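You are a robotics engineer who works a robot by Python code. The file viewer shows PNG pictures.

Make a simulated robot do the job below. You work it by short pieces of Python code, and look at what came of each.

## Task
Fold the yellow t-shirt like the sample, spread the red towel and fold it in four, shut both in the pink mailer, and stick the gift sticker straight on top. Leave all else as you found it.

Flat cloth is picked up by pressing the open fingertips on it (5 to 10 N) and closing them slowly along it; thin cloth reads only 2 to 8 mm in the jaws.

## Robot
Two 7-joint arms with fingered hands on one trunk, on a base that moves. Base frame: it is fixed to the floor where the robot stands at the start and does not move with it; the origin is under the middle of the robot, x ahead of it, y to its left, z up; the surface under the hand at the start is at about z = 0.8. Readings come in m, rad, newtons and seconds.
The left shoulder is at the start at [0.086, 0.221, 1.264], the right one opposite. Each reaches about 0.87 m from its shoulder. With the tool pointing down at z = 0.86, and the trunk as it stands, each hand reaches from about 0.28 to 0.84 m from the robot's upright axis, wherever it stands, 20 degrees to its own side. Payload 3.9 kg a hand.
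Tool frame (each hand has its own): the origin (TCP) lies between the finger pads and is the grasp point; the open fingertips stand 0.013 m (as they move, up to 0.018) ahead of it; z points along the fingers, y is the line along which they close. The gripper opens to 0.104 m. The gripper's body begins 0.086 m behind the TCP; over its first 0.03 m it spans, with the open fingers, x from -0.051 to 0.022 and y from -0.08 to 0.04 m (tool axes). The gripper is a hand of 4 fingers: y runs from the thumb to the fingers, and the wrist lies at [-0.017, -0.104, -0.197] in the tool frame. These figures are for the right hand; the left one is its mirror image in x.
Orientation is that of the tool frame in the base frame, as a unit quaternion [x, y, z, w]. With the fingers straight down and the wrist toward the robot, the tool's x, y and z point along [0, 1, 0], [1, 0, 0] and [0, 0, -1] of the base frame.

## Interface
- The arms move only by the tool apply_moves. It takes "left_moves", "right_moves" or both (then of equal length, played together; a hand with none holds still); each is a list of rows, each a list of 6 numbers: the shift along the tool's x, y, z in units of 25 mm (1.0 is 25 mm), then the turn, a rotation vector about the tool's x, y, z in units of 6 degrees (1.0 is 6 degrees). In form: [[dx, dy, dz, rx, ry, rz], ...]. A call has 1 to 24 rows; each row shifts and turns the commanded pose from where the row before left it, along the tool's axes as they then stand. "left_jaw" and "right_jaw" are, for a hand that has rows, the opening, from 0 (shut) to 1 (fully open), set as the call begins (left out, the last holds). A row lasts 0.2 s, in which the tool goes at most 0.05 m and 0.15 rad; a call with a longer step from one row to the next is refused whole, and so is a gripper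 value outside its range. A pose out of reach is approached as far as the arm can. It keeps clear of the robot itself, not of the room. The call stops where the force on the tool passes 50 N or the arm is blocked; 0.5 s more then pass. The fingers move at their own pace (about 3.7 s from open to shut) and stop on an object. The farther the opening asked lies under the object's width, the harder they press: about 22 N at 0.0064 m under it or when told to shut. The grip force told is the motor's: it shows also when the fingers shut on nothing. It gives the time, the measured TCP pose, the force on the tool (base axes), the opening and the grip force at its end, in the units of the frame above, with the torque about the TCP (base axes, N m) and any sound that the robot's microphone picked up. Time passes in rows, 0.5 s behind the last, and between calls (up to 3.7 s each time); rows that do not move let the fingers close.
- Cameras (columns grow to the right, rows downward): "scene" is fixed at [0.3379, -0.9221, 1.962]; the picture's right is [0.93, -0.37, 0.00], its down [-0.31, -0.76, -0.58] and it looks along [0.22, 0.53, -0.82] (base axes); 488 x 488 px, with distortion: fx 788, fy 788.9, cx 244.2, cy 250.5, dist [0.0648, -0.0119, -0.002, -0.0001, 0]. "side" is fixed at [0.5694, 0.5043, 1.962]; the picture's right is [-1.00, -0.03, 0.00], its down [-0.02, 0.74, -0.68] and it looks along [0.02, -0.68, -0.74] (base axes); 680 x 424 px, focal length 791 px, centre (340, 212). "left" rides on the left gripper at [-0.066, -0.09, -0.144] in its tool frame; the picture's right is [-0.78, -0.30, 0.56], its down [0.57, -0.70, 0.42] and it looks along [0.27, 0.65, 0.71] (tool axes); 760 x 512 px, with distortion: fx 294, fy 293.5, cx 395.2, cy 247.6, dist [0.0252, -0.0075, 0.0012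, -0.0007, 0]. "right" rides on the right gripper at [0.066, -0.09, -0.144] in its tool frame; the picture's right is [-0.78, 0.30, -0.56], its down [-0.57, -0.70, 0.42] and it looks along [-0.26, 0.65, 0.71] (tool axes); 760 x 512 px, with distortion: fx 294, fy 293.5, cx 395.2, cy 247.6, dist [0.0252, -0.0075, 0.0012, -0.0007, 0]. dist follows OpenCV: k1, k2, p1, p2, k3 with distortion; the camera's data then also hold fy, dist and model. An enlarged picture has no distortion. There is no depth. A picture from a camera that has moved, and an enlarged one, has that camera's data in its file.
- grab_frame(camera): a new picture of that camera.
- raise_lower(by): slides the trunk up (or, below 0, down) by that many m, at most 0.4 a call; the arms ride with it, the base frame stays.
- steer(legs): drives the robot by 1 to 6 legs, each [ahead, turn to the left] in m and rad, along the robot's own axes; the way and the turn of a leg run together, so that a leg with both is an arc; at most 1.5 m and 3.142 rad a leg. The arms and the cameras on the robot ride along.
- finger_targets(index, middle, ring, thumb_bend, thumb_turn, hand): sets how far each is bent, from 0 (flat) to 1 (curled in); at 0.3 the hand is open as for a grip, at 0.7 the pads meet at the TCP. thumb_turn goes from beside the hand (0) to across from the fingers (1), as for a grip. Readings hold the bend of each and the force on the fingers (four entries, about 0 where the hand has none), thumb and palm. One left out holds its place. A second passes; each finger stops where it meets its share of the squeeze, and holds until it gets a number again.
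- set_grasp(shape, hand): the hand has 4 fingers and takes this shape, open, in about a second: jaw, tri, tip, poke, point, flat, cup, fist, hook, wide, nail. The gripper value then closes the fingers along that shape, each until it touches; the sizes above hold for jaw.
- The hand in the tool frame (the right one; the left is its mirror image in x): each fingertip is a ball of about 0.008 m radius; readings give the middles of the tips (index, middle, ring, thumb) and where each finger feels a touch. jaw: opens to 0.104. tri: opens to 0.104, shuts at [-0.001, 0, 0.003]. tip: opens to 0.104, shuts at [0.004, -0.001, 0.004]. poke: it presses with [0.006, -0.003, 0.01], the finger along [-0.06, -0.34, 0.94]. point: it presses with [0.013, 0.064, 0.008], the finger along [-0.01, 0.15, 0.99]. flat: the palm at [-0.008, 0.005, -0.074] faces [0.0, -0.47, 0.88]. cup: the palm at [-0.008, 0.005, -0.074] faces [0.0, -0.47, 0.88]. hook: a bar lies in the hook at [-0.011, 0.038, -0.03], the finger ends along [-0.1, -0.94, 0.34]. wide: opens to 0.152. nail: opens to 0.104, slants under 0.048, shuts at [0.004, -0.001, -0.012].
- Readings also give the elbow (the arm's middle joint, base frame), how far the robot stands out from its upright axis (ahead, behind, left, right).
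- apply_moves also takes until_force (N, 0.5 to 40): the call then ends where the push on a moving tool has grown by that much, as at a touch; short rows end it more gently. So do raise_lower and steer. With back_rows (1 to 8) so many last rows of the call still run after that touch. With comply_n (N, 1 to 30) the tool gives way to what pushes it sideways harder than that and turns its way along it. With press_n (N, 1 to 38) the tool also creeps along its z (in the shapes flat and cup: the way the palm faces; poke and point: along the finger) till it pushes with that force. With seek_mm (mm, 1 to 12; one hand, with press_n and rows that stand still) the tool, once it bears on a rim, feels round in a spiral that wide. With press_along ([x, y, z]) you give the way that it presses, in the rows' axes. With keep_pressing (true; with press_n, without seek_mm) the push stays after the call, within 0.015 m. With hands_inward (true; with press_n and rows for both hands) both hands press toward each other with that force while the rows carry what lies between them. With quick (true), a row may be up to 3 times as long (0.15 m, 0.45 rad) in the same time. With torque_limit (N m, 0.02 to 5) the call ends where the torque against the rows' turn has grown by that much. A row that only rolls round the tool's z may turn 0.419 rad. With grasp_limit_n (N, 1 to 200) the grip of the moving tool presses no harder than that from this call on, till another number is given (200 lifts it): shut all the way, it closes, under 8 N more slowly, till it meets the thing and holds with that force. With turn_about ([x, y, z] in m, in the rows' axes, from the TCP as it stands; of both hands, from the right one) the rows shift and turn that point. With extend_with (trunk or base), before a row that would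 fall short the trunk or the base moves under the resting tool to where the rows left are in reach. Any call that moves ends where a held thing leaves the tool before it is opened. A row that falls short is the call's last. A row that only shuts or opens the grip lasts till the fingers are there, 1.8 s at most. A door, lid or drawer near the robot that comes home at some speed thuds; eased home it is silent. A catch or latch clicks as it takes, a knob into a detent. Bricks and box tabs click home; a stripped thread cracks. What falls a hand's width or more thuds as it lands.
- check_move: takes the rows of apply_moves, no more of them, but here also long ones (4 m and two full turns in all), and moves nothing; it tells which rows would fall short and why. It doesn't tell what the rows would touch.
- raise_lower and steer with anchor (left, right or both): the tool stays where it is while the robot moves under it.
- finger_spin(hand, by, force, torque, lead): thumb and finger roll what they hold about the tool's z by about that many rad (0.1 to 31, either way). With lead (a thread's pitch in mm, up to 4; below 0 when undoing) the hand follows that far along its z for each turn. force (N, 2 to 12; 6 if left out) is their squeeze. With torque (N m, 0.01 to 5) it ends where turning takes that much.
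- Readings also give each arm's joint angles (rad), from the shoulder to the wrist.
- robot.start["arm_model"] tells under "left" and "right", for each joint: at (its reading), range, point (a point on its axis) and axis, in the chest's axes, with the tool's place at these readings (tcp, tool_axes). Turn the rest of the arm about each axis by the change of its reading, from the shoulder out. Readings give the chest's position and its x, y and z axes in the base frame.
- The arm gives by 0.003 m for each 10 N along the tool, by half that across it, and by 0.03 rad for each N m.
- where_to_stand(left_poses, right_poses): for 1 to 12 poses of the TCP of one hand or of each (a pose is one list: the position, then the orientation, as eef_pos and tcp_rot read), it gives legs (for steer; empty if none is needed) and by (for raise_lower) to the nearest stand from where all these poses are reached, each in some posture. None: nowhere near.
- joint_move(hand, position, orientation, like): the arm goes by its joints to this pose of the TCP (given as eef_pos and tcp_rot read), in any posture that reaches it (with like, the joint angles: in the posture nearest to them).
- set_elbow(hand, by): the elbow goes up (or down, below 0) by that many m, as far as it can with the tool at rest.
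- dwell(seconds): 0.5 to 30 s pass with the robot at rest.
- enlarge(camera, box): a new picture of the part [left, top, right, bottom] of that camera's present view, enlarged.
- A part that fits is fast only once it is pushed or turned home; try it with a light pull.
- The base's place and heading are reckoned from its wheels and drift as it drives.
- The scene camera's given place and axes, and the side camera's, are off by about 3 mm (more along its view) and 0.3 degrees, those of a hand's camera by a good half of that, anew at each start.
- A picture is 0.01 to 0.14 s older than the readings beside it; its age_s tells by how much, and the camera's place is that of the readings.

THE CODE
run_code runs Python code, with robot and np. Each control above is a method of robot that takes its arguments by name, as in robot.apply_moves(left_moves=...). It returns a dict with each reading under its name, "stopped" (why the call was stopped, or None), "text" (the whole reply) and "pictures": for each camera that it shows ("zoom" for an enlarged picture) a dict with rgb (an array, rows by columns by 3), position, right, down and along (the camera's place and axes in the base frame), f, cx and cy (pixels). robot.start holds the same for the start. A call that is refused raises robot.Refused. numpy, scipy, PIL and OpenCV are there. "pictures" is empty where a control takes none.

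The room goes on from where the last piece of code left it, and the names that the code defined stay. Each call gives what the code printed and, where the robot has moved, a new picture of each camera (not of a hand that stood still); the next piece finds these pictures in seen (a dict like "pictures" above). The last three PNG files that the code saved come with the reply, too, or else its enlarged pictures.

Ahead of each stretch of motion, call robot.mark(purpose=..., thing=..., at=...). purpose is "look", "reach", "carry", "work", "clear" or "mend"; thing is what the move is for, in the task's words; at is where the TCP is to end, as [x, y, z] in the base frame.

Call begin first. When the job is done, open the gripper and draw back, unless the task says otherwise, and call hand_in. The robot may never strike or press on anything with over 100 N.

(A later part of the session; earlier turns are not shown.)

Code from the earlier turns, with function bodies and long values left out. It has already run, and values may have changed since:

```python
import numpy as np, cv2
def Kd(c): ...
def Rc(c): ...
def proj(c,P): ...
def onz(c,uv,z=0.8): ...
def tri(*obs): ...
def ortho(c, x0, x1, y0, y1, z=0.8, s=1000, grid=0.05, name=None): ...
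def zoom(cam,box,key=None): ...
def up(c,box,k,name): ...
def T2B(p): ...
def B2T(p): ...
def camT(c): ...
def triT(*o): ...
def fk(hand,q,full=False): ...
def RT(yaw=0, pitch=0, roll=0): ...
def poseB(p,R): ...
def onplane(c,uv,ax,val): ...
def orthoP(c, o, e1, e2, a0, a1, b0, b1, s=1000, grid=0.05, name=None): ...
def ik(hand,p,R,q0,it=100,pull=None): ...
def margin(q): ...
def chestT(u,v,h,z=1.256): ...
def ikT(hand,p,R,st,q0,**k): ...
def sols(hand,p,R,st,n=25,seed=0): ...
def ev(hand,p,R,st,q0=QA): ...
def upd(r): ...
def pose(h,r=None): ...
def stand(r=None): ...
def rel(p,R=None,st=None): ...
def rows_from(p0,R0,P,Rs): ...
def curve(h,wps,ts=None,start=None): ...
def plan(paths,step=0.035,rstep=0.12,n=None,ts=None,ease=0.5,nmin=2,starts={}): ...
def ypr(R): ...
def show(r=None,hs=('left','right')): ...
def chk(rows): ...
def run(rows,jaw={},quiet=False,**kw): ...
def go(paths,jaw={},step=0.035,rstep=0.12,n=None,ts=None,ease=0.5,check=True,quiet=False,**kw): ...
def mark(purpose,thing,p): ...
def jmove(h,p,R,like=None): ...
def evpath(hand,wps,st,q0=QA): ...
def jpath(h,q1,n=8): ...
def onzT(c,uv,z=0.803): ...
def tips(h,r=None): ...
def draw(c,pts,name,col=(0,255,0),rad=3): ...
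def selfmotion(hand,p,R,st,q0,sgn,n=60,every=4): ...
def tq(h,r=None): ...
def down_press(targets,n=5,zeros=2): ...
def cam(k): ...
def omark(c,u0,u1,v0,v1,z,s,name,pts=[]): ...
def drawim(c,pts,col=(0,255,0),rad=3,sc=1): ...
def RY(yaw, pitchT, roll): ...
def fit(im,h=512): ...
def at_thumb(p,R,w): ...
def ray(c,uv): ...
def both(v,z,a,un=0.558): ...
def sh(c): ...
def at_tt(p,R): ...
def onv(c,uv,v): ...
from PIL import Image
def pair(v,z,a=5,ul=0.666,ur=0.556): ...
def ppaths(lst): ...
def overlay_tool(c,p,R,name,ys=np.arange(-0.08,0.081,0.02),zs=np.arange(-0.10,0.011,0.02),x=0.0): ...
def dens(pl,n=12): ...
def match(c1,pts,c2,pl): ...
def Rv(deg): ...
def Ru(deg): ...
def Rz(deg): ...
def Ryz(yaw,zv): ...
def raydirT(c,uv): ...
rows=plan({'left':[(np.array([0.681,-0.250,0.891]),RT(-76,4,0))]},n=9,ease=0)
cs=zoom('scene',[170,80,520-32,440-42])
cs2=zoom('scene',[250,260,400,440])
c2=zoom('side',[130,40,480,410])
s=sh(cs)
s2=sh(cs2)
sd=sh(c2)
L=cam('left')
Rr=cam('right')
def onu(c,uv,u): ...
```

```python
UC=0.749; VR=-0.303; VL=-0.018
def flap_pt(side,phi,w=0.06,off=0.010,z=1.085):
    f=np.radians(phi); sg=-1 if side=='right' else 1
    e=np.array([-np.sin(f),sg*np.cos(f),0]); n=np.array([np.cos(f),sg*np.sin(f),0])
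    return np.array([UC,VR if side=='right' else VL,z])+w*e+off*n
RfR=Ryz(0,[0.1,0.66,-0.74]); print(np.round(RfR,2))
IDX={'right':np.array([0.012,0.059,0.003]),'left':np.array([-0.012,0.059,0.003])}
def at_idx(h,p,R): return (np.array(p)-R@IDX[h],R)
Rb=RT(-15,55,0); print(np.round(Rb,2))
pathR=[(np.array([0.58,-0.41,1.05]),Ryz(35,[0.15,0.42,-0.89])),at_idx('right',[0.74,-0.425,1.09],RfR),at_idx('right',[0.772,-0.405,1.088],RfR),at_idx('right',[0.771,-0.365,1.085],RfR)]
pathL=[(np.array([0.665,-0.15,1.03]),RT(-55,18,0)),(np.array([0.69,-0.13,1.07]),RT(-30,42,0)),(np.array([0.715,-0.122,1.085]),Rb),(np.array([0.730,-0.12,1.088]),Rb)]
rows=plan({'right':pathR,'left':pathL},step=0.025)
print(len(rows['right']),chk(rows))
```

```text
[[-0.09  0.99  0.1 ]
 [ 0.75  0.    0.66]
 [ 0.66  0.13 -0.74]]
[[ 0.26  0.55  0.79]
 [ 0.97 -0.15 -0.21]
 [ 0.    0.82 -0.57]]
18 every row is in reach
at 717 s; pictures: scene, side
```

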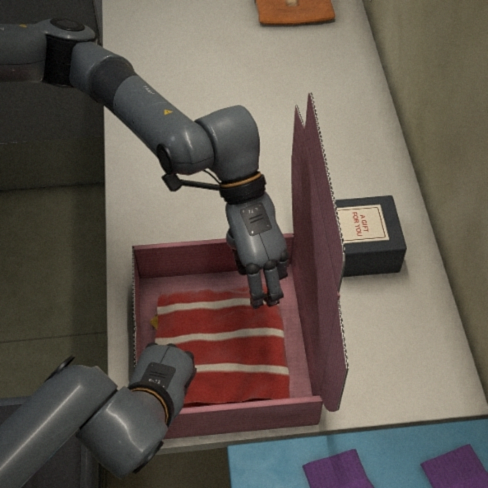

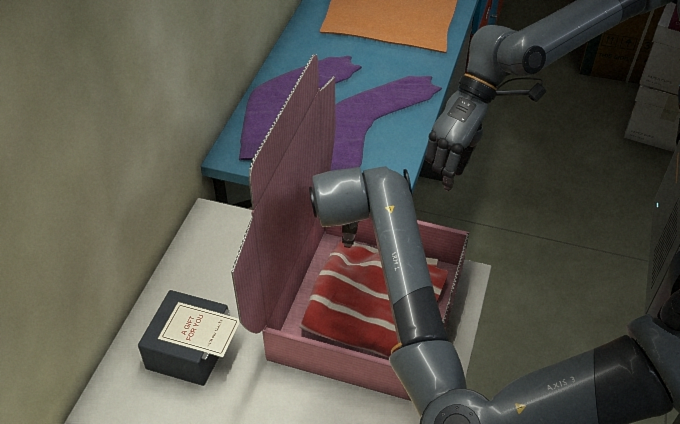

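```python
pathL=[(np.array([0.66,-0.15,1.025]),RT(-55,18,0)),(np.array([0.675,-0.13,1.06]),RT(-30,42,0)),(np.array([0.695,-0.122,1.077]),Rb),(np.array([0.712,-0.12,1.08]),Rb)]
mark('reach','pink mailer',pathR[-1][0].tolist())
r=go({'right':pathR,'left':pathL},jaw={'right':1.0},step=0.025)
print(tips('right'),tips('left'))
cs=zoom('scene',[220,200,440,440]); cr=cam('right')
```

```text
left [ 0.7126 -0.1211  1.0797] (np.float64(-15.3), array([ 0.788, -0.215, -0.577])) F [0.6 0.2 0.9] w 0.0441 g 0.0 ff [0.0, 0.0, 0.0, 0.0, 0.0, 0.0] elb [0.23 0.11 0.96] q [ 0.18  0.18 -0.54  1.91 -0.64 -0.52  0.82]
right [ 0.7128 -0.3764  1.0715] (np.float64(-0.0), array([ 0.099,  0.659, -0.746])) F [-0.2 -0.6  1.2] w 0.0912 g 0.1 ff [0.0, 0.0, 0.0, 0.1, 0.0, 0.0] elb [ 0.27 -0.64  1.24] q [ 0.71  1.48 -0.81  1.95  1.59 -0.41  0.79]
   left joints allow a turn about the tool's z of : [4.014, -0.175]
   right joints allow a turn about the tool's z of : [2.793, 0.0]
t 721.1 stand [ 0.086 -0.148 -0.5    1.242]
[[ 0.7696 -0.3655  1.085 ]
 [ 0.7059 -0.4143  1.0979]
 [ 0.703  -0.435   1.091 ]
 [ 0.6537 -0.3757  1.063 ]] [[ 0.7305 -0.1356  1.1023]
 [ 0.7351 -0.1162  1.1019]
 [ 0.6731 -0.0799  1.1057]
 [ 0.6983 -0.1173  1.053 ]]
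at 723 s; pictures: scene, right, left, side, 1037_zoom.png
```

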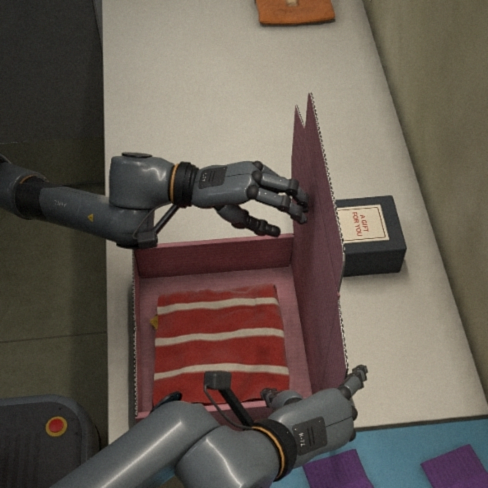

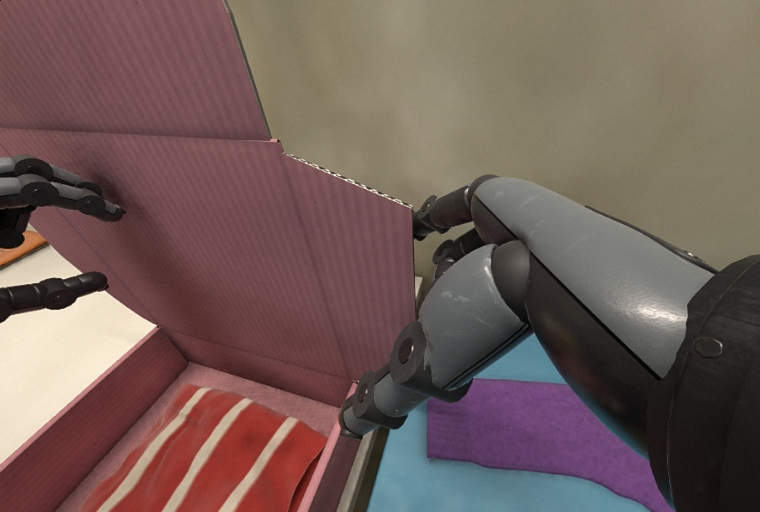

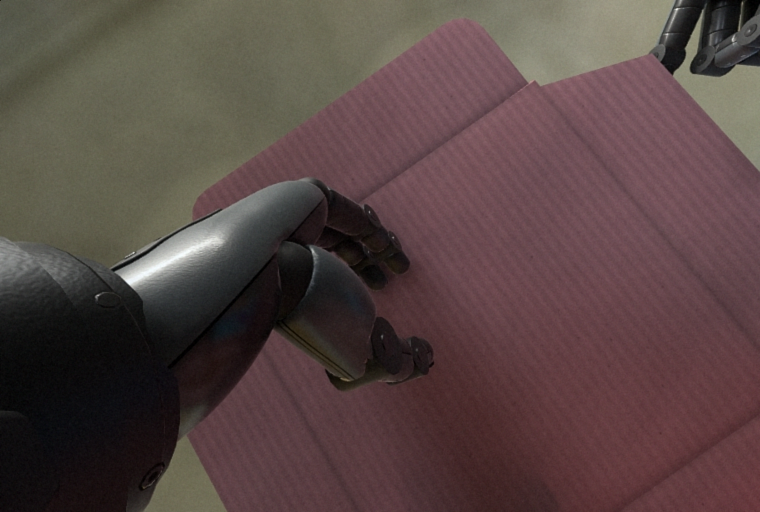

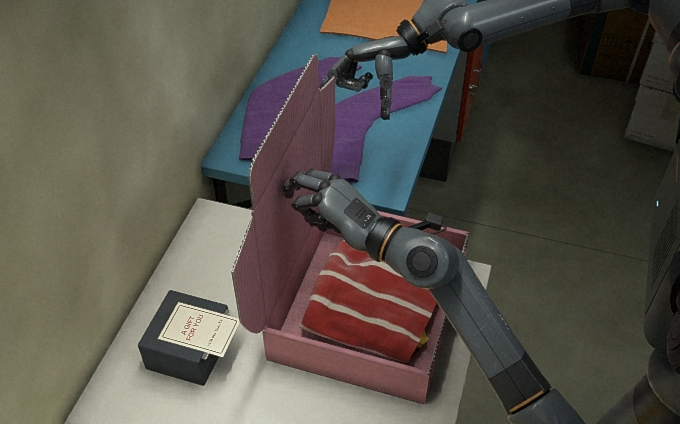

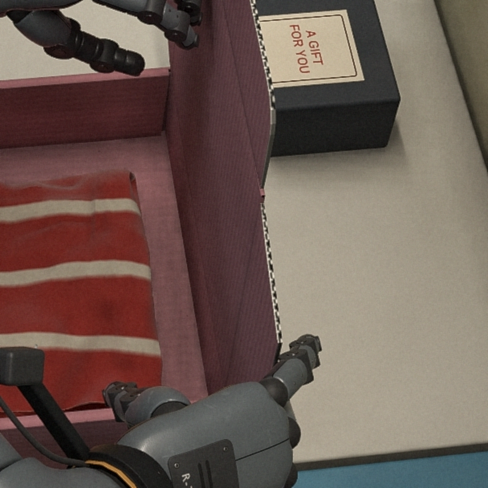

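```python
path=[at_idx('right',flap_pt('right',ph),RfR) for ph in (0,18,36,54,70)]
mark('work','pink mailer',path[-1][0].tolist())
r=go({'right':path},step=0.009,until_force=8)
cs=zoom('scene',[110,160,400,450])
```

```text
left [ 0.7125 -0.121   1.0796] (np.float64(-15.3), array([ 0.788, -0.215, -0.577])) F [-0.2  0.8  1. ] w 0.045 g 0.1 ff [0.9, 0.0, 0.0, 0.0, 0.0, 0.0] elb [0.23 0.11 0.96] q [ 0.17  0.18 -0.54  1.91 -0.64 -0.52  0.82]
right [ 0.6383 -0.344   1.0716] (np.float64(-0.1), array([ 0.103,  0.666, -0.739])) F [ 0.1 -1.5  1.2] w 0.0906 g 0.0 ff [0.8, 0.8, 0.1, 0.1, 0.1, 0.0] elb [ 0.22 -0.65  1.27] q [ 0.48  1.67 -0.74  2.26  1.14 -0.26  1.27]
   left_touch : [[-0.0058, 0.0303, 0.0121], None, None, None]
   right_touch : [[0.015, 0.0328, -0.0457], [-0.0046, 0.0265, -0.0237], None, None]
   right joints allow a turn about the tool's z of : [2.269, 0.0]
t 728.5 stand [ 0.086 -0.148 -0.5    1.242]
at 730 s; pictures: scene, right, side, 1042_zoom.png
```

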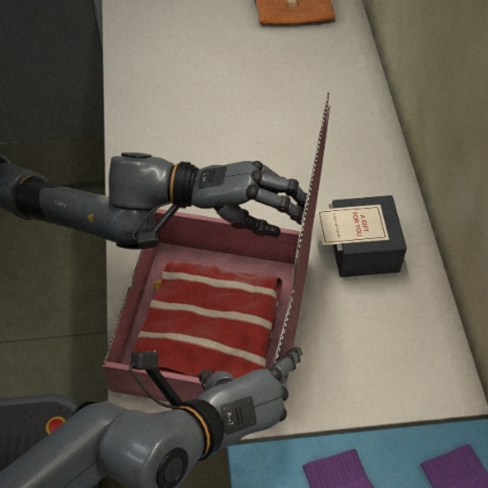

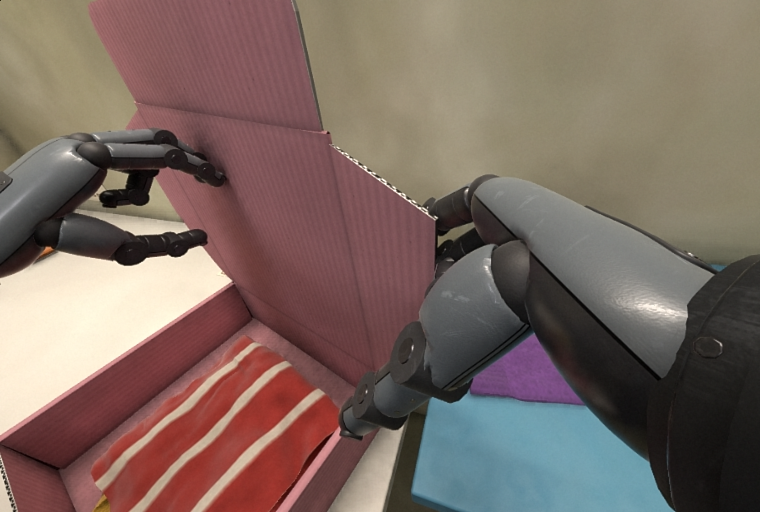

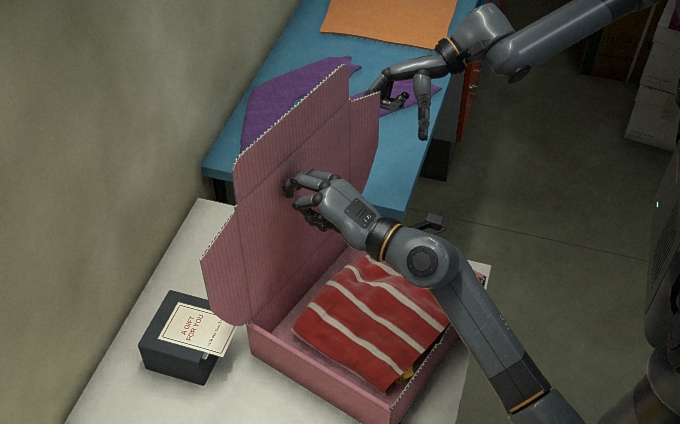

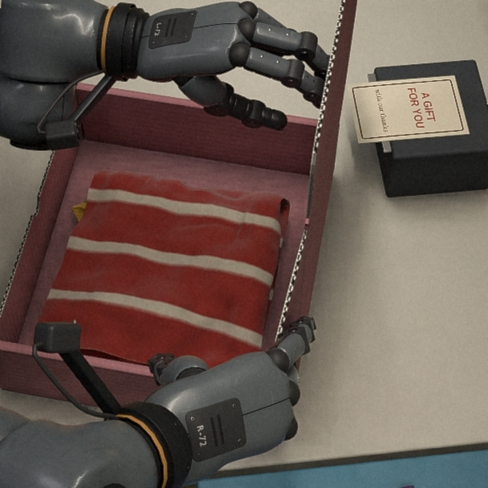

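```python
cs=zoom('scene',[90,80,420,410]); c2=zoom('side',[120,30,540,424]); s=sh(cs); sd=sh(c2); Rr=cam('right'); L=cam('left')
Image.fromarray(L['rgb']).save('L.png'); Image.fromarray(cs['rgb']).resize((976,976),Image.LANCZOS).save('S1.png'); Image.fromarray(c2['rgb']).resize((1360,848),Image.LANCZOS).save('S2.png')
```

```text
at 734 s; pictures: L.png, S1.png, S2.png
```

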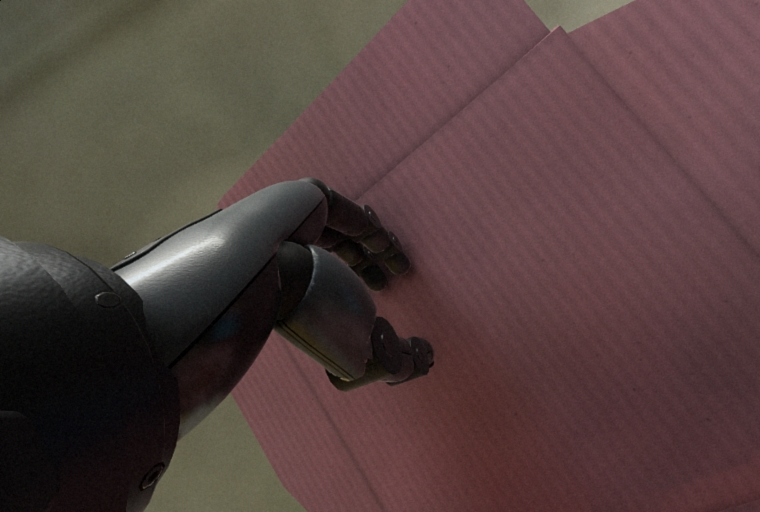

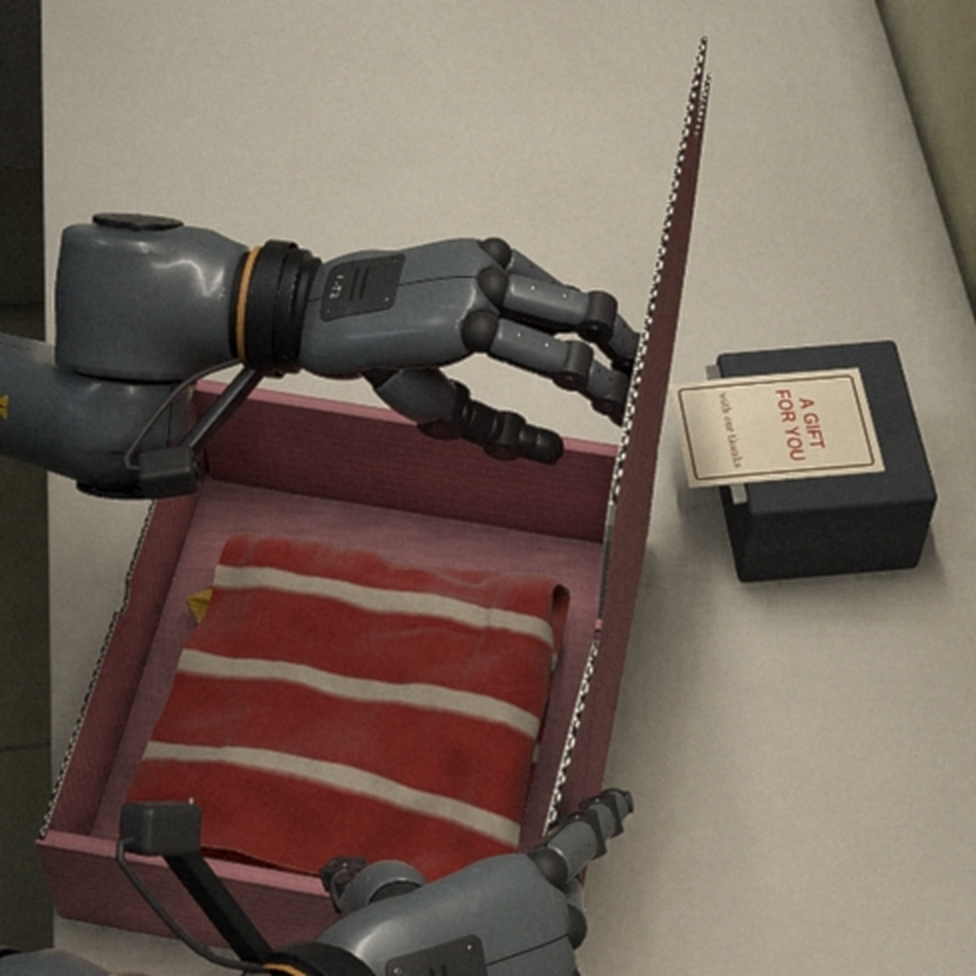

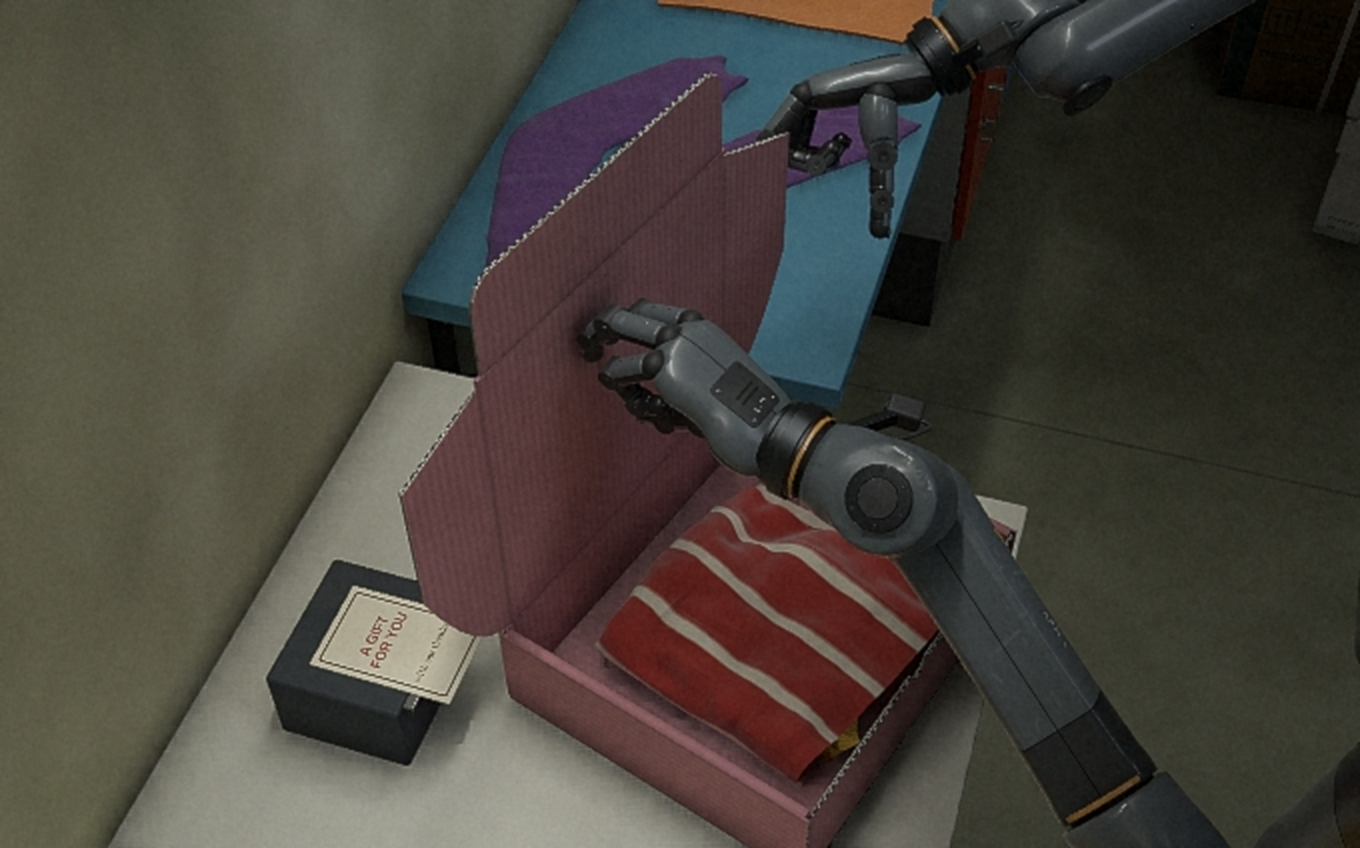

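```python
h=lambda uv:(uv[0]/2,uv[1]/2)
print('FR rim',onzT(s,h((38,841)),0.888),'FL rim',onzT(s,h((195,380)),0.888),onzT(sd,h((808,821)),0.888),'BL rim',onzT(sd,h((502,635)),0.888),'BL floor',onzT(sd,h((508,695)),0.80))
print('lid TR',triT((s,h((598,626))),(sd,h((723,150))),(Rr,(329,132))))
print('right flap tip',triT((sd,h((788,133))),(Rr,(437,218))))
print('left flap tip',triT((s,h((710,76))),(sd,h((400,495)))))
print('tuck TL',triT((s,h((704,38))),(sd,h((478,285)))))
print('lid TL',triT((Rr,(136,101)),(sd,h((476,379)))))
print('sticker',[np.round(triT((s,h(a)),(sd,h(b)))[0],3) for a,b in [((669,383),(451,704)),((689,487),(487,622)),((885,473),(353,586)),((858,367),(310,665))]])
print(tips('right'))
```

```text
FR rim [[ 0.4258 -0.2231  0.888 ]] FL rim [[0.5193 0.0671 0.888 ]] [[0.5191 0.0691 0.888 ]] BL rim [[ 0.7803 -0.0123  0.888 ]] BL floor [[ 0.7841 -0.0143  0.8   ]]
lid TR (array([ 0.6915, -0.2933,  1.1581]), [0.001, 0.0019, 0.0012])
right flap tip (array([ 0.6616, -0.3668,  1.1251]), [0.0013, 0.0013])
left flap tip (array([0.8017, 0.0499, 1.1199]), [0.0018, 0.0018])
tuck TL (array([ 0.7732, -0.0383,  1.2321]), [0.0015, 0.0015])
lid TL (array([ 0.7748, -0.0232,  1.1569]), [0.0048, 0.0048])
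sticker [array([0.798, 0.047, 0.872]), array([ 0.798, -0.029,  0.873]), array([ 0.913, -0.031,  0.871]), array([0.913, 0.047, 0.872])]
[[ 0.6861 -0.3329  1.0825]
 [ 0.6313 -0.3822  1.0976]
 [ 0.6285 -0.4028  1.0905]
 [ 0.5793 -0.3432  1.0629]]
at 734 s; pictures: none, as the robot has not moved
```

```python
from scipy.optimize import brentq
def mir(h,P):
    P=np.array(P,float).copy()
    if h=='left': P[...,0]*=-1
    return P
def handpts(h,g):
    a=g/2+0.008
    pts={'thumb':((0,-a,0.003),0.008),'tIP':((0,-a-0.008+0.1*(a-0.03)*2,-0.022),0.011),'tMCP':((0,-0.052,-0.05),0.014),'then':((-0.005,-0.06,-0.095),0.022)}
    for n_,x,zt in (('i',0.011,0.004),('m',-0.011,0.004),('r',-0.034,0.0)):
        pts[n_]=((x,a,zt),0.008); pts[n_+'P']=((x,0.030+0.25*a,-0.042),0.012); pts[n_+'M']=((x,0.022,-0.085),0.014)
    for k,q in enumerate([(-0.051,0.03,-0.09),(-0.051,0.0,-0.08),(-0.051,-0.04,-0.11),(0.022,0.03,-0.09),(0.022,0,-0.08),(-0.045,-0.07,-0.15)]): pts['p%d'%k]=(q,0.0)
    pts['wrist']=((-0.017,-0.104,-0.197),0.045); pts['cam']=((0.066,-0.09,-0.144),0.022)
    return {k:(mir(h,v[0]),v[1]) for k,v in pts.items()}
BX=dict(u=0.74,vc=-0.15,yaw=0.0)   # hinge line centre and yaw
def box2T(P):  # box frame: x behind the lid, y left of centre, z up
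    P=np.array(P,float); return Rz(BX['yaw'])@P+np.array([BX['u'],BX['vc'],0])
def T2box(P): return Rz(-BX['yaw'])@(np.array(P,float)-np.array([BX['u'],BX['vc'],0]))
HW=0.1425
def revpose(h,phi,g=0.075,w=0.06,z=1.10,lean=(0.25,0.40),ring_u=-0.0115,yaw=None):
    sg=-1 if h=='right' else 1; f=np.radians(phi)
    th=np.array([-w*np.sin(f)+0.0105*np.cos(f), sg*(HW+w*np.cos(f)+0.0105*np.sin(f)), z])
    hp=handpts(h,g); zv=[lean[0],-sg*lean[1],-np.sqrt(1-lean[0]**2-lean[1]**2)]
    def pr(yw):
        R=Ryz(-sg*yw,zv); return th-R@hp['thumb'][0],R
    def fr(yw):
        p,R=pr(yw); return (p+R@hp['r'][0])[0]-ring_u
    yw=brentq(fr,40,170) if yaw is None else yaw
    p,R=pr(yw); return box2T(p),Rz(BX['yaw'])@R,yw
for ph in (0,30,60,90,115):
    p,R,yw=revpose('right',ph)
    hp=handpts('right',0.075)
    out={k:np.round([T2box(p+R@q)[0]+r_, -T2box(p+R@q)[1]-HW-r_, (p+R@q)[2]],3).tolist() for k,(q,r_) in hp.items() if k in('r','rP','rM','p0','p1','p2','tIP','tMCP','wrist')}
    print(ph,round(yw),np.round(p,3),out)
st=stand(); print(st)
for h in ('right','left'):
    print(h); print(evpath(h,[revpose(h,ph)[:2] for ph in (-8,0,30,60,90,115)],st))
```

```text
0 123 [ 0.725 -0.317  1.113] {'tIP': [0.018, 0.063, 1.121], 'tMCP': [0.015, 0.073, 1.145], 'r': [-0.004, -0.035, 1.137], 'rP': [-0.008, -0.019, 1.173], 'rM': [-0.006, 0.012, 1.207], 'p0': [-0.012, 0.014, 1.22], 'p1': [0.007, 0.035, 1.204], 'p2': [0.02, 0.079, 1.222], 'wrist': [0.051, 0.136, 1.271]}
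30 105 [ 0.707 -0.31   1.118] {'tIP': [-0.015, 0.061, 1.12], 'tMCP': [-0.019, 0.07, 1.144], 'r': [-0.003, -0.036, 1.145], 'rP': [-0.009, -0.02, 1.181], 'rM': [-0.013, 0.013, 1.212], 'p0': [-0.014, 0.019, 1.224], 'p1': [-0.005, 0.043, 1.205], 'p2': [-0.003, 0.091, 1.218], 'wrist': [0.004, 0.143, 1.262]}
60 88 [ 0.694 -0.292  1.122] {'tIP': [-0.042, 0.043, 1.12], 'tMCP': [-0.046, 0.052, 1.144], 'r': [-0.004, -0.046, 1.148], 'rP': [-0.01, -0.029, 1.183], 'rM': [-0.02, 0.004, 1.213], 'p0': [-0.018, 0.015, 1.225], 'p1': [-0.017, 0.038, 1.203], 'p2': [-0.025, 0.086, 1.213], 'wrist': [-0.037, 0.129, 1.255]}
90 78 [ 0.688 -0.264  1.123] {'tIP': [-0.056, 0.014, 1.12], 'tMCP': [-0.06, 0.023, 1.144], 'r': [-0.004, -0.066, 1.148], 'rP': [-0.011, -0.05, 1.184], 'rM': [-0.023, -0.018, 1.213], 'p0': [-0.021, -0.004, 1.223], 'p1': [-0.024, 0.018, 1.201], 'p2': [-0.039, 0.065, 1.209], 'wrist': [-0.06, 0.101, 1.253]}
115 79 [ 0.688 -0.238  1.123] {'tIP': [-0.055, -0.013, 1.12], 'tMCP': [-0.059, -0.003, 1.144], 'r': [-0.003, -0.094, 1.148], 'rP': [-0.011, -0.077, 1.184], 'rM': [-0.023, -0.045, 1.213], 'p0': [-0.02, -0.031, 1.223], 'p1': [-0.023, -0.009, 1.201], 'p2': [-0.038, 0.038, 1.21], 'wrist': [-0.058, 0.075, 1.253]}
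(np.float64(0.08647322624214285), np.float64(-0.1475821843695071), np.float64(-0.5001140431761346), 1.2424)
right
   right [ 0.73  -0.316  1.111] e0.000 m0.27 j6 axis0.49 elb[ 0.42 -0.51  1.19] q[ 1.1  0.8 -0.4  1.1  2.  -1.7 -1.7]
   right [ 0.725 -0.317  1.113] e0.000 m0.31 j6 axis0.49 elb[ 0.41 -0.52  1.18] q[ 1.   0.8 -0.4  1.2  2.  -1.7 -1.6]
   right [ 0.707 -0.31   1.118] e0.000 m0.51 j6 axis0.49 elb[ 0.37 -0.55  1.14] q[ 0.8  0.8 -0.2  1.5  1.9 -1.5 -1.3]
   right [ 0.694 -0.292  1.122] e0.000 m0.71 j6 axis0.49 elb[ 0.35 -0.56  1.12] q[ 0.7  0.8 -0.2  1.7  1.8 -1.3 -0.9]
   right [ 0.688 -0.264  1.123] e0.000 m0.65 j4 axis0.48 elb[ 0.34 -0.56  1.11] q[ 0.6  0.8 -0.2  1.9  1.7 -1.2 -0.7]
   right [ 0.688 -0.238  1.123] e0.000 m0.65 j4 axis0.48 elb[ 0.35 -0.55  1.11] q[ 0.7  0.8 -0.3  1.9  1.6 -1.1 -0.7]
[ 0.6667  0.8115 -0.284   1.8672  1.6418 -1.1197 -0.6616]
left
   left [0.73  0.016 1.111] e0.000 m0.28 j6 axis0.49 elb[0.42 0.22 1.19] q[ 1.1  0.8 -0.4  1.2  2.  -1.7 -1.7]
   left [0.725 0.017 1.113] e0.000 m0.32 j6 axis0.50 elb[0.41 0.23 1.18] q[ 1.   0.8 -0.4  1.3  2.  -1.7 -1.6]
   left [0.707 0.01  1.118] e0.000 m0.52 j6 axis0.49 elb[0.38 0.25 1.14] q[ 0.8  0.8 -0.2  1.5  1.9 -1.5 -1.3]
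   left [ 0.694 -0.008  1.122] e0.000 m0.72 j6 axis0.49 elb[0.35 0.26 1.12] q[ 0.7  0.8 -0.2  1.7  1.8 -1.3 -0.9]
   left [ 0.688 -0.036  1.123] e0.000 m0.64 j4 axis0.48 elb[0.34 0.27 1.11] q[ 0.6  0.8 -0.2  1.9  1.7 -1.1 -0.7]
   left [ 0.688 -0.062  1.123] e0.000 m0.63 j4 axis0.48 elb[0.35 0.26 1.11] q[ 0.6  0.8 -0.3  1.9  1.6 -1.1 -0.6]
[ 0.6498  0.8255 -0.2746  1.8853  1.6354 -1.1105 -0.6471]
at 734 s; pictures: none, as the robot has not moved
```

```python
pR,RR=pose('right')
th0=np.array([0.519,0.068,0])+0.02*np.array([0.955,-0.297,0])+0.019*np.array([0.297,0.955,0])+np.array([0,0,0.872])
Rw=RT(-95,4,0); thoff=np.array([0,-0.0305,0.003])
p0=th0-Rw@thoff; print(p0)
mark('mend','pink mailer',p0.tolist())
pathL=[(np.array([0.66,-0.09,1.06]),RT(-28,45,0)),(np.array([0.58,0.0,0.99]),RT(-68,20,0)),(p0+np.array([0.002,0,0.05]),Rw),(p0,Rw)]
pathR=[(pR+np.array([0.002,-0.03,0.028]),RR),(np.array([0.64,-0.415,1.15]),Ryz(25,[0.12,0.58,-0.8])),(np.array([0.645,-0.41,1.19]),Ryz(65,[0.2,0.48,-0.85])),(np.array([0.66,-0.39,1.20]),Ryz(95,[0.25,0.40,-0.88]))]
r=go({'left':pathL,'right':pathR},step=0.025)
print(tips('left'))
cs=zoom('scene',[90,130,420,460])
```

```text
[0.5411 0.0501 0.8771]
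left [0.5407 0.0483 0.8767] (np.float64(-94.8), array([-0.003, -0.073, -0.997])) F [ 0.2 -0.5  0.3] w 0.0439 g 0.1 ff [0.0, 0.0, 0.1, 0.0, 0.0, 0.1] elb [0.35 0.3  1.3 ] q [ 1.51  1.29 -2.28  1.74 -0.18  0.65  1.03]
right [ 0.66   -0.3894  1.1993] (np.float64(94.6), array([ 0.247,  0.396, -0.884])) F [ 0.  -0.4  0.7] w 0.091 g 0.2 ff [0.0, 0.1, 0.0, 0.0, 0.0, 0.0] elb [ 0.31 -0.62  1.23] q [ 0.81  1.3  -0.31  1.61  2.34 -1.35 -1.18]
   left joints allow a turn about the tool's z of : [6.283, -3.316]
   right joints allow a turn about the tool's z of : [1.047, -2.094]
t 740.0 stand [ 0.086 -0.148 -0.5    1.243]
[[0.5292 0.0186 0.8749]
 [0.5492 0.0179 0.8746]
 [0.5708 0.0568 0.9311]
 [0.5432 0.0783 0.8712]]
at 741 s; pictures: scene, right, left, side, 1050_zoom.png
```

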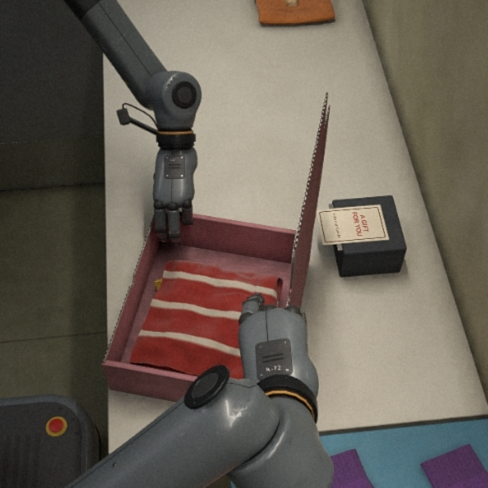

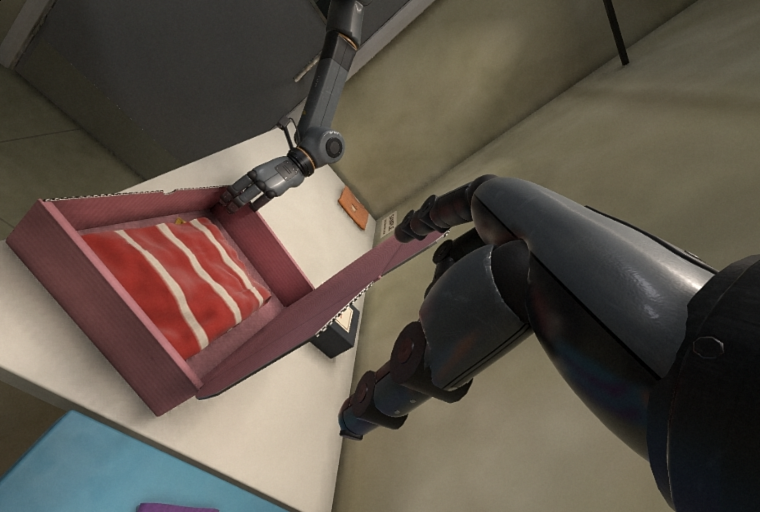

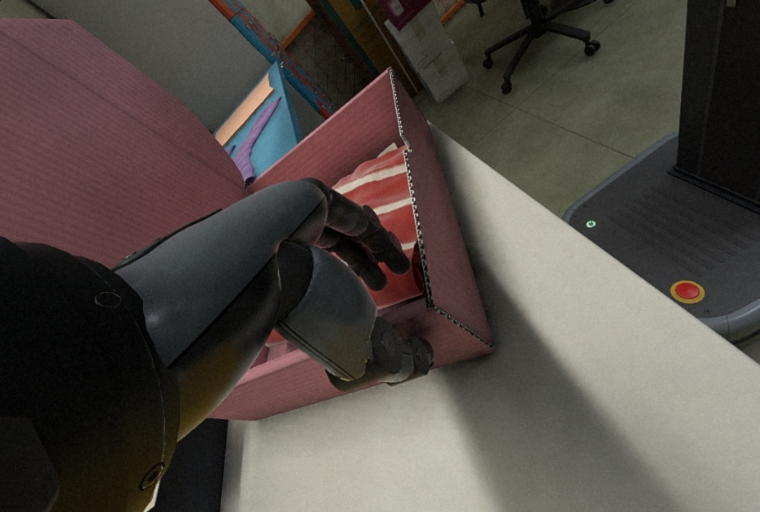

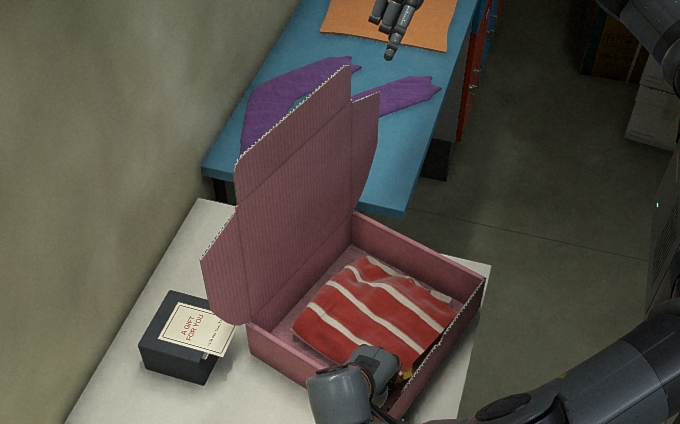

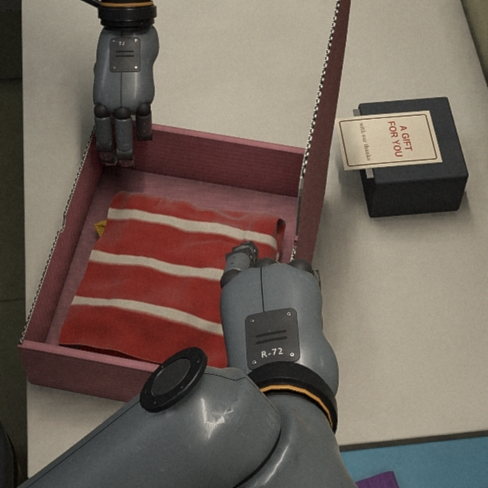

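```python
Rw2=RT(-86,4,0)
th1=np.array([0.503,0.028,0.872])
mark('mend','pink mailer',(th1-Rw2@thoff).tolist())
r=go({'left':[(np.array([0.540,0.069,0.872])-Rw@thoff,Rw),(th1-Rw2@thoff,Rw2)]},step=0.007)
cs=zoom('scene',[90,130,420,460]); c2=zoom('side',[120,30,540,424])
```

```text
left [ 0.5056 -0.0014  0.8772] (np.float64(-86.1), array([ 0.001, -0.067, -0.998])) F [0.6 0.3 0.1] w 0.0428 g 0.1 ff [0.1, 0.1, 0.0, 0.0, 0.3, 0.0] elb [0.34 0.31 1.3 ] q [ 1.5   1.33 -2.25  1.96 -0.26  0.38  1.22]
right [ 0.6604 -0.3891  1.1995] (np.float64(94.5), array([ 0.248,  0.396, -0.884])) F [-0.  -0.2  0.6] w 0.091 g 0.2 ff [0.0, 0.0, 0.0, 0.0, 0.0, 0.0] elb [ 0.31 -0.62  1.23] q [ 0.81  1.3  -0.31  1.61  2.34 -1.36 -1.18]
   left_touch : [None, None, None, [-0.0012, -0.0222, 0.003]]
   left joints allow a turn about the tool's z of : [4.887, -2.967]
t 745.9 stand [ 0.086 -0.148 -0.5    1.242]
at 748 s; pictures: scene, left, side, 1054_zoom.png, 1055_zoom.png
```

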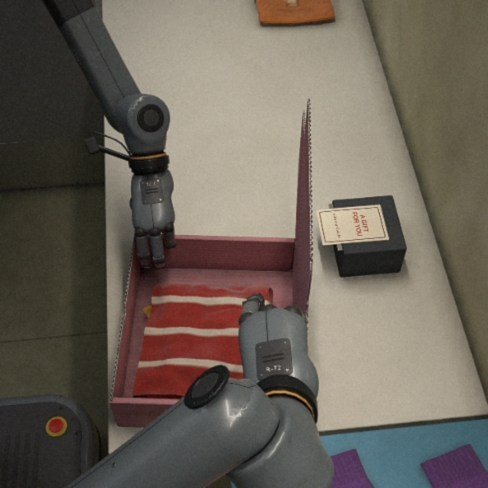

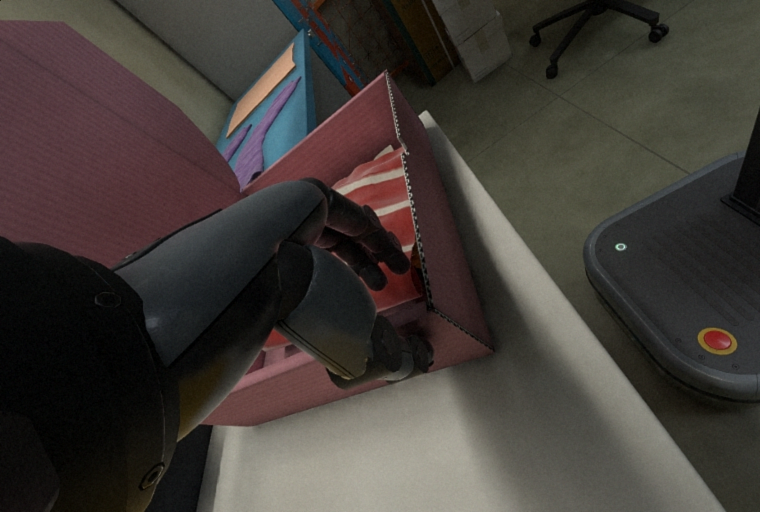

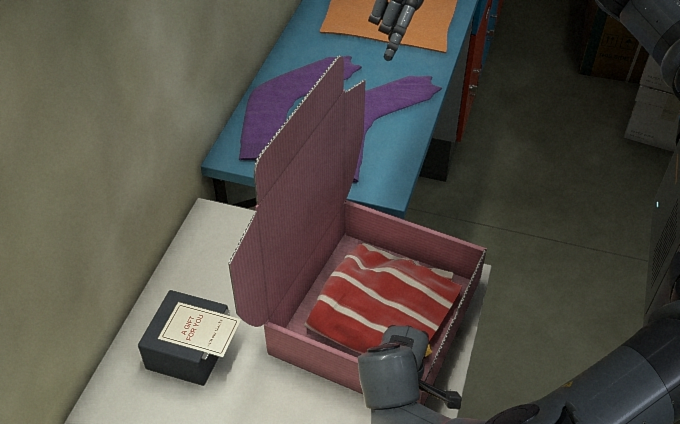

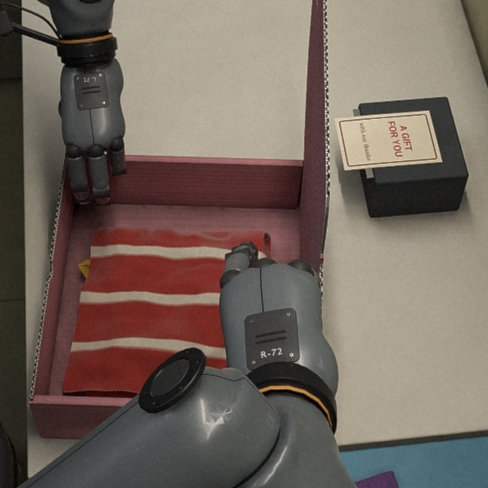

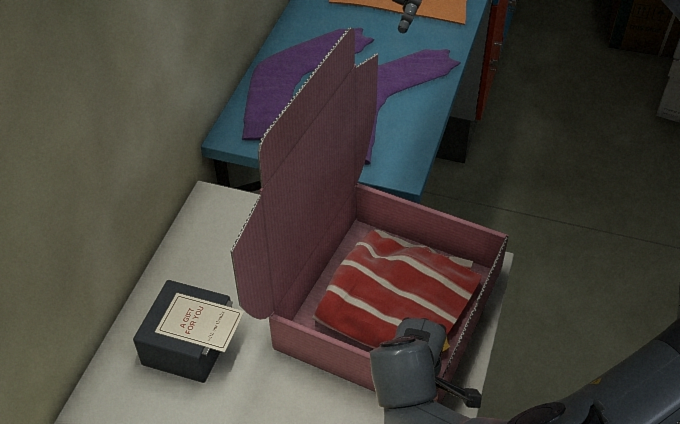

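```python
s=sh(cs); sd=sh(c2); L=cam('left')
print('FR',onzT(s,(29,402),0.888),onzT(sd,(507,235),0.888),onzT(L,(386,70),0.888))
print('FL',onzT(L,(430,306),0.888))
print('BL',onzT(sd,(270,319),0.888),onzT(s,(304,159),0.888),'BR',onzT(sd,(360,184),0.888))
```

```text
FR [[ 0.4351 -0.285   0.888 ]] [[ 0.4391 -0.2891  0.888 ]] [[ 0.44   -0.2866  0.888 ]]
FL [[0.482  0.0159 0.888 ]]
BL [[ 0.7518 -0.0183  0.888 ]] [[ 0.7499 -0.0203  0.888 ]] BR [[ 0.7033 -0.3277  0.888 ]]
at 750 s; pictures: none, as the robot has not moved
```

```python
BX.update(u=0.729,vc=-0.173,yaw=-8.3)
print('lid TL',triT((sd,(260,193)),(s,(321,35))) )
print('R flap tip',triT((sd,(377,53)),(L,(160,70))))
def prepose(h,dz=0.0,dyaw=8):
    p,R,yw=revpose(h,0); sg=1 if h=='right' else -1
    return p+np.array([0,0,dz]),Rz(sg*dyaw)@R
for h in ('left','right'):
    evpath(h,[prepose(h,0.07),prepose(h,0),revpose(h,0)[:2],revpose(h,30)[:2]],stand())
pL,RL=pose('left')
pp,Rpp=prepose('left',0.07)
pathL=[(pL+np.array([0,0.005,0.05]),RL),(np.array([0.56,0.03,1.04]),Ryz(-100,[0.1,-0.2,-0.97])),(np.array([0.66,0.03,1.17]),Ryz(-122,[0.2,-0.38,-0.9])),(pp,Rpp)]
rows=plan({'left':pathL},step=0.03); print(len(rows['left']),chk(rows))
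```

```text
lid TL (array([ 0.7541, -0.0502,  1.1321]), [0.0058, 0.0058])
R flap tip (array([ 0.7241, -0.4949,  1.0433]), [0.0004, 0.0004])
   left [ 0.739 -0.006  1.183] e0.006 m0.02 j6 axis0.48 elb[0.46 0.15 1.27] q[ 1.4  0.6 -0.5  0.7  2.  -2.  -1.9]
   left [ 0.739 -0.006  1.113] e0.000 m0.06 j6 axis0.48 elb[0.45 0.16 1.22] q[ 1.3  0.6 -0.4  0.8  1.9 -1.9 -1.9]
   left [ 0.739 -0.006  1.113] e0.000 m0.20 j6 axis0.49 elb[0.44 0.19 1.2 ] q[ 1.2  0.7 -0.4  1.   1.9 -1.8 -1.8]
   left [ 0.72  -0.01   1.118] e0.000 m0.41 j6 axis0.49 elb[0.41 0.22 1.16] q[ 0.9  0.8 -0.3  1.3  1.9 -1.6 -1.4]
   right [ 0.691 -0.336  1.183] e0.000 m0.28 j6 axis0.51 elb[ 0.39 -0.55  1.2 ] q[ 1.   0.9 -0.3  1.4  2.1 -1.7 -1.5]
   right [ 0.691 -0.336  1.113] e0.000 m0.34 j6 axis0.50 elb[ 0.38 -0.56  1.17] q[ 0.9  0.9 -0.3  1.4  2.  -1.7 -1.6]
   right [ 0.691 -0.336  1.113] e0.000 m0.45 j6 axis0.50 elb[ 0.36 -0.57  1.16] q[ 0.8  0.9 -0.3  1.5  2.  -1.6 -1.5]
   right [ 0.674 -0.326  1.118] e0.000 m0.64 j6 axis0.49 elb[ 0.33 -0.58  1.12] q[ 0.6  0.9 -0.1  1.8  1.9 -1.4 -1.1]
22 every row is in reach
at 752 s; pictures: scene, side
```

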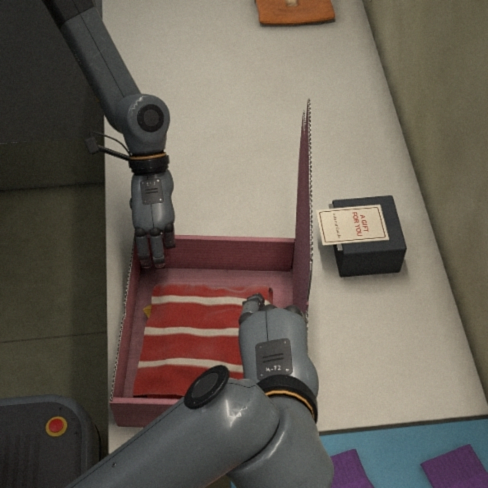

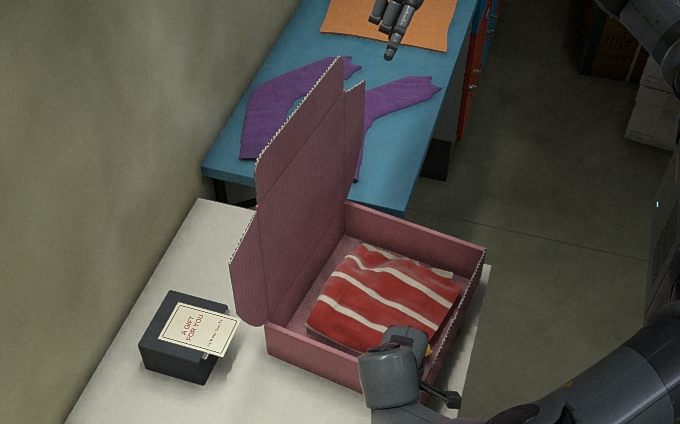

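```python
wl=(np.array([0.685,0.035,1.195]),Ryz(-122,[0.21,-0.42,-0.88]))
pathL=[(pL+np.array([0.003,0.006,0.05]),RL),(np.array([0.555,0.035,1.04]),Ryz(-100,[0.1,-0.2,-0.97])),(np.array([0.635,0.045,1.15]),Ryz(-115,[0.19,-0.38,-0.9])),wl]
mark('reach','pink mailer',prepose('left')[0].tolist())
r=go({'left':pathL},step=0.03)
r=upd(robot.set_grasp(shape='jaw',hand='left')); r=upd(robot.set_grasp(shape='jaw',hand='right'))
L=cam('left'); Rr=cam('right'); c2=zoom('side',[120,30,540,424]); sd=sh(c2)
Image.fromarray(L['rgb']).save('L.png'); Image.fromarray(Rr['rgb']).save('R.png'); Image.fromarray(c2['rgb']).save('S.png')
```

```text
left [0.6847 0.0355 1.1947] (np.float64(-121.7), array([ 0.213, -0.416, -0.884])) F [ 0.1 -0.1  0.4] w 0.0429 g 0.0 ff [0.2, 0.0, 0.0, 0.0, 0.1, 0.0] elb [0.37 0.27 1.35] q [ 1.73  1.23 -1.89  1.19 -0.11  1.44  0.94]
right [ 0.6605 -0.3891  1.1994] (np.float64(94.5), array([ 0.248,  0.396, -0.884])) F [ 0.1 -0.8  1. ] w 0.091 g 0.0 ff [0.0, 0.0, 0.1, 0.1, 0.0, 0.0] elb [ 0.31 -0.62  1.23] q [ 0.81  1.3  -0.31  1.61  2.34 -1.35 -1.18]
   left joints allow a turn about the tool's z of : [4.363, -1.745]
t 757.5 stand [ 0.086 -0.148 -0.5    1.243]
at 762 s; pictures: scene, right, left, side, L.png, R.png, S.png
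```

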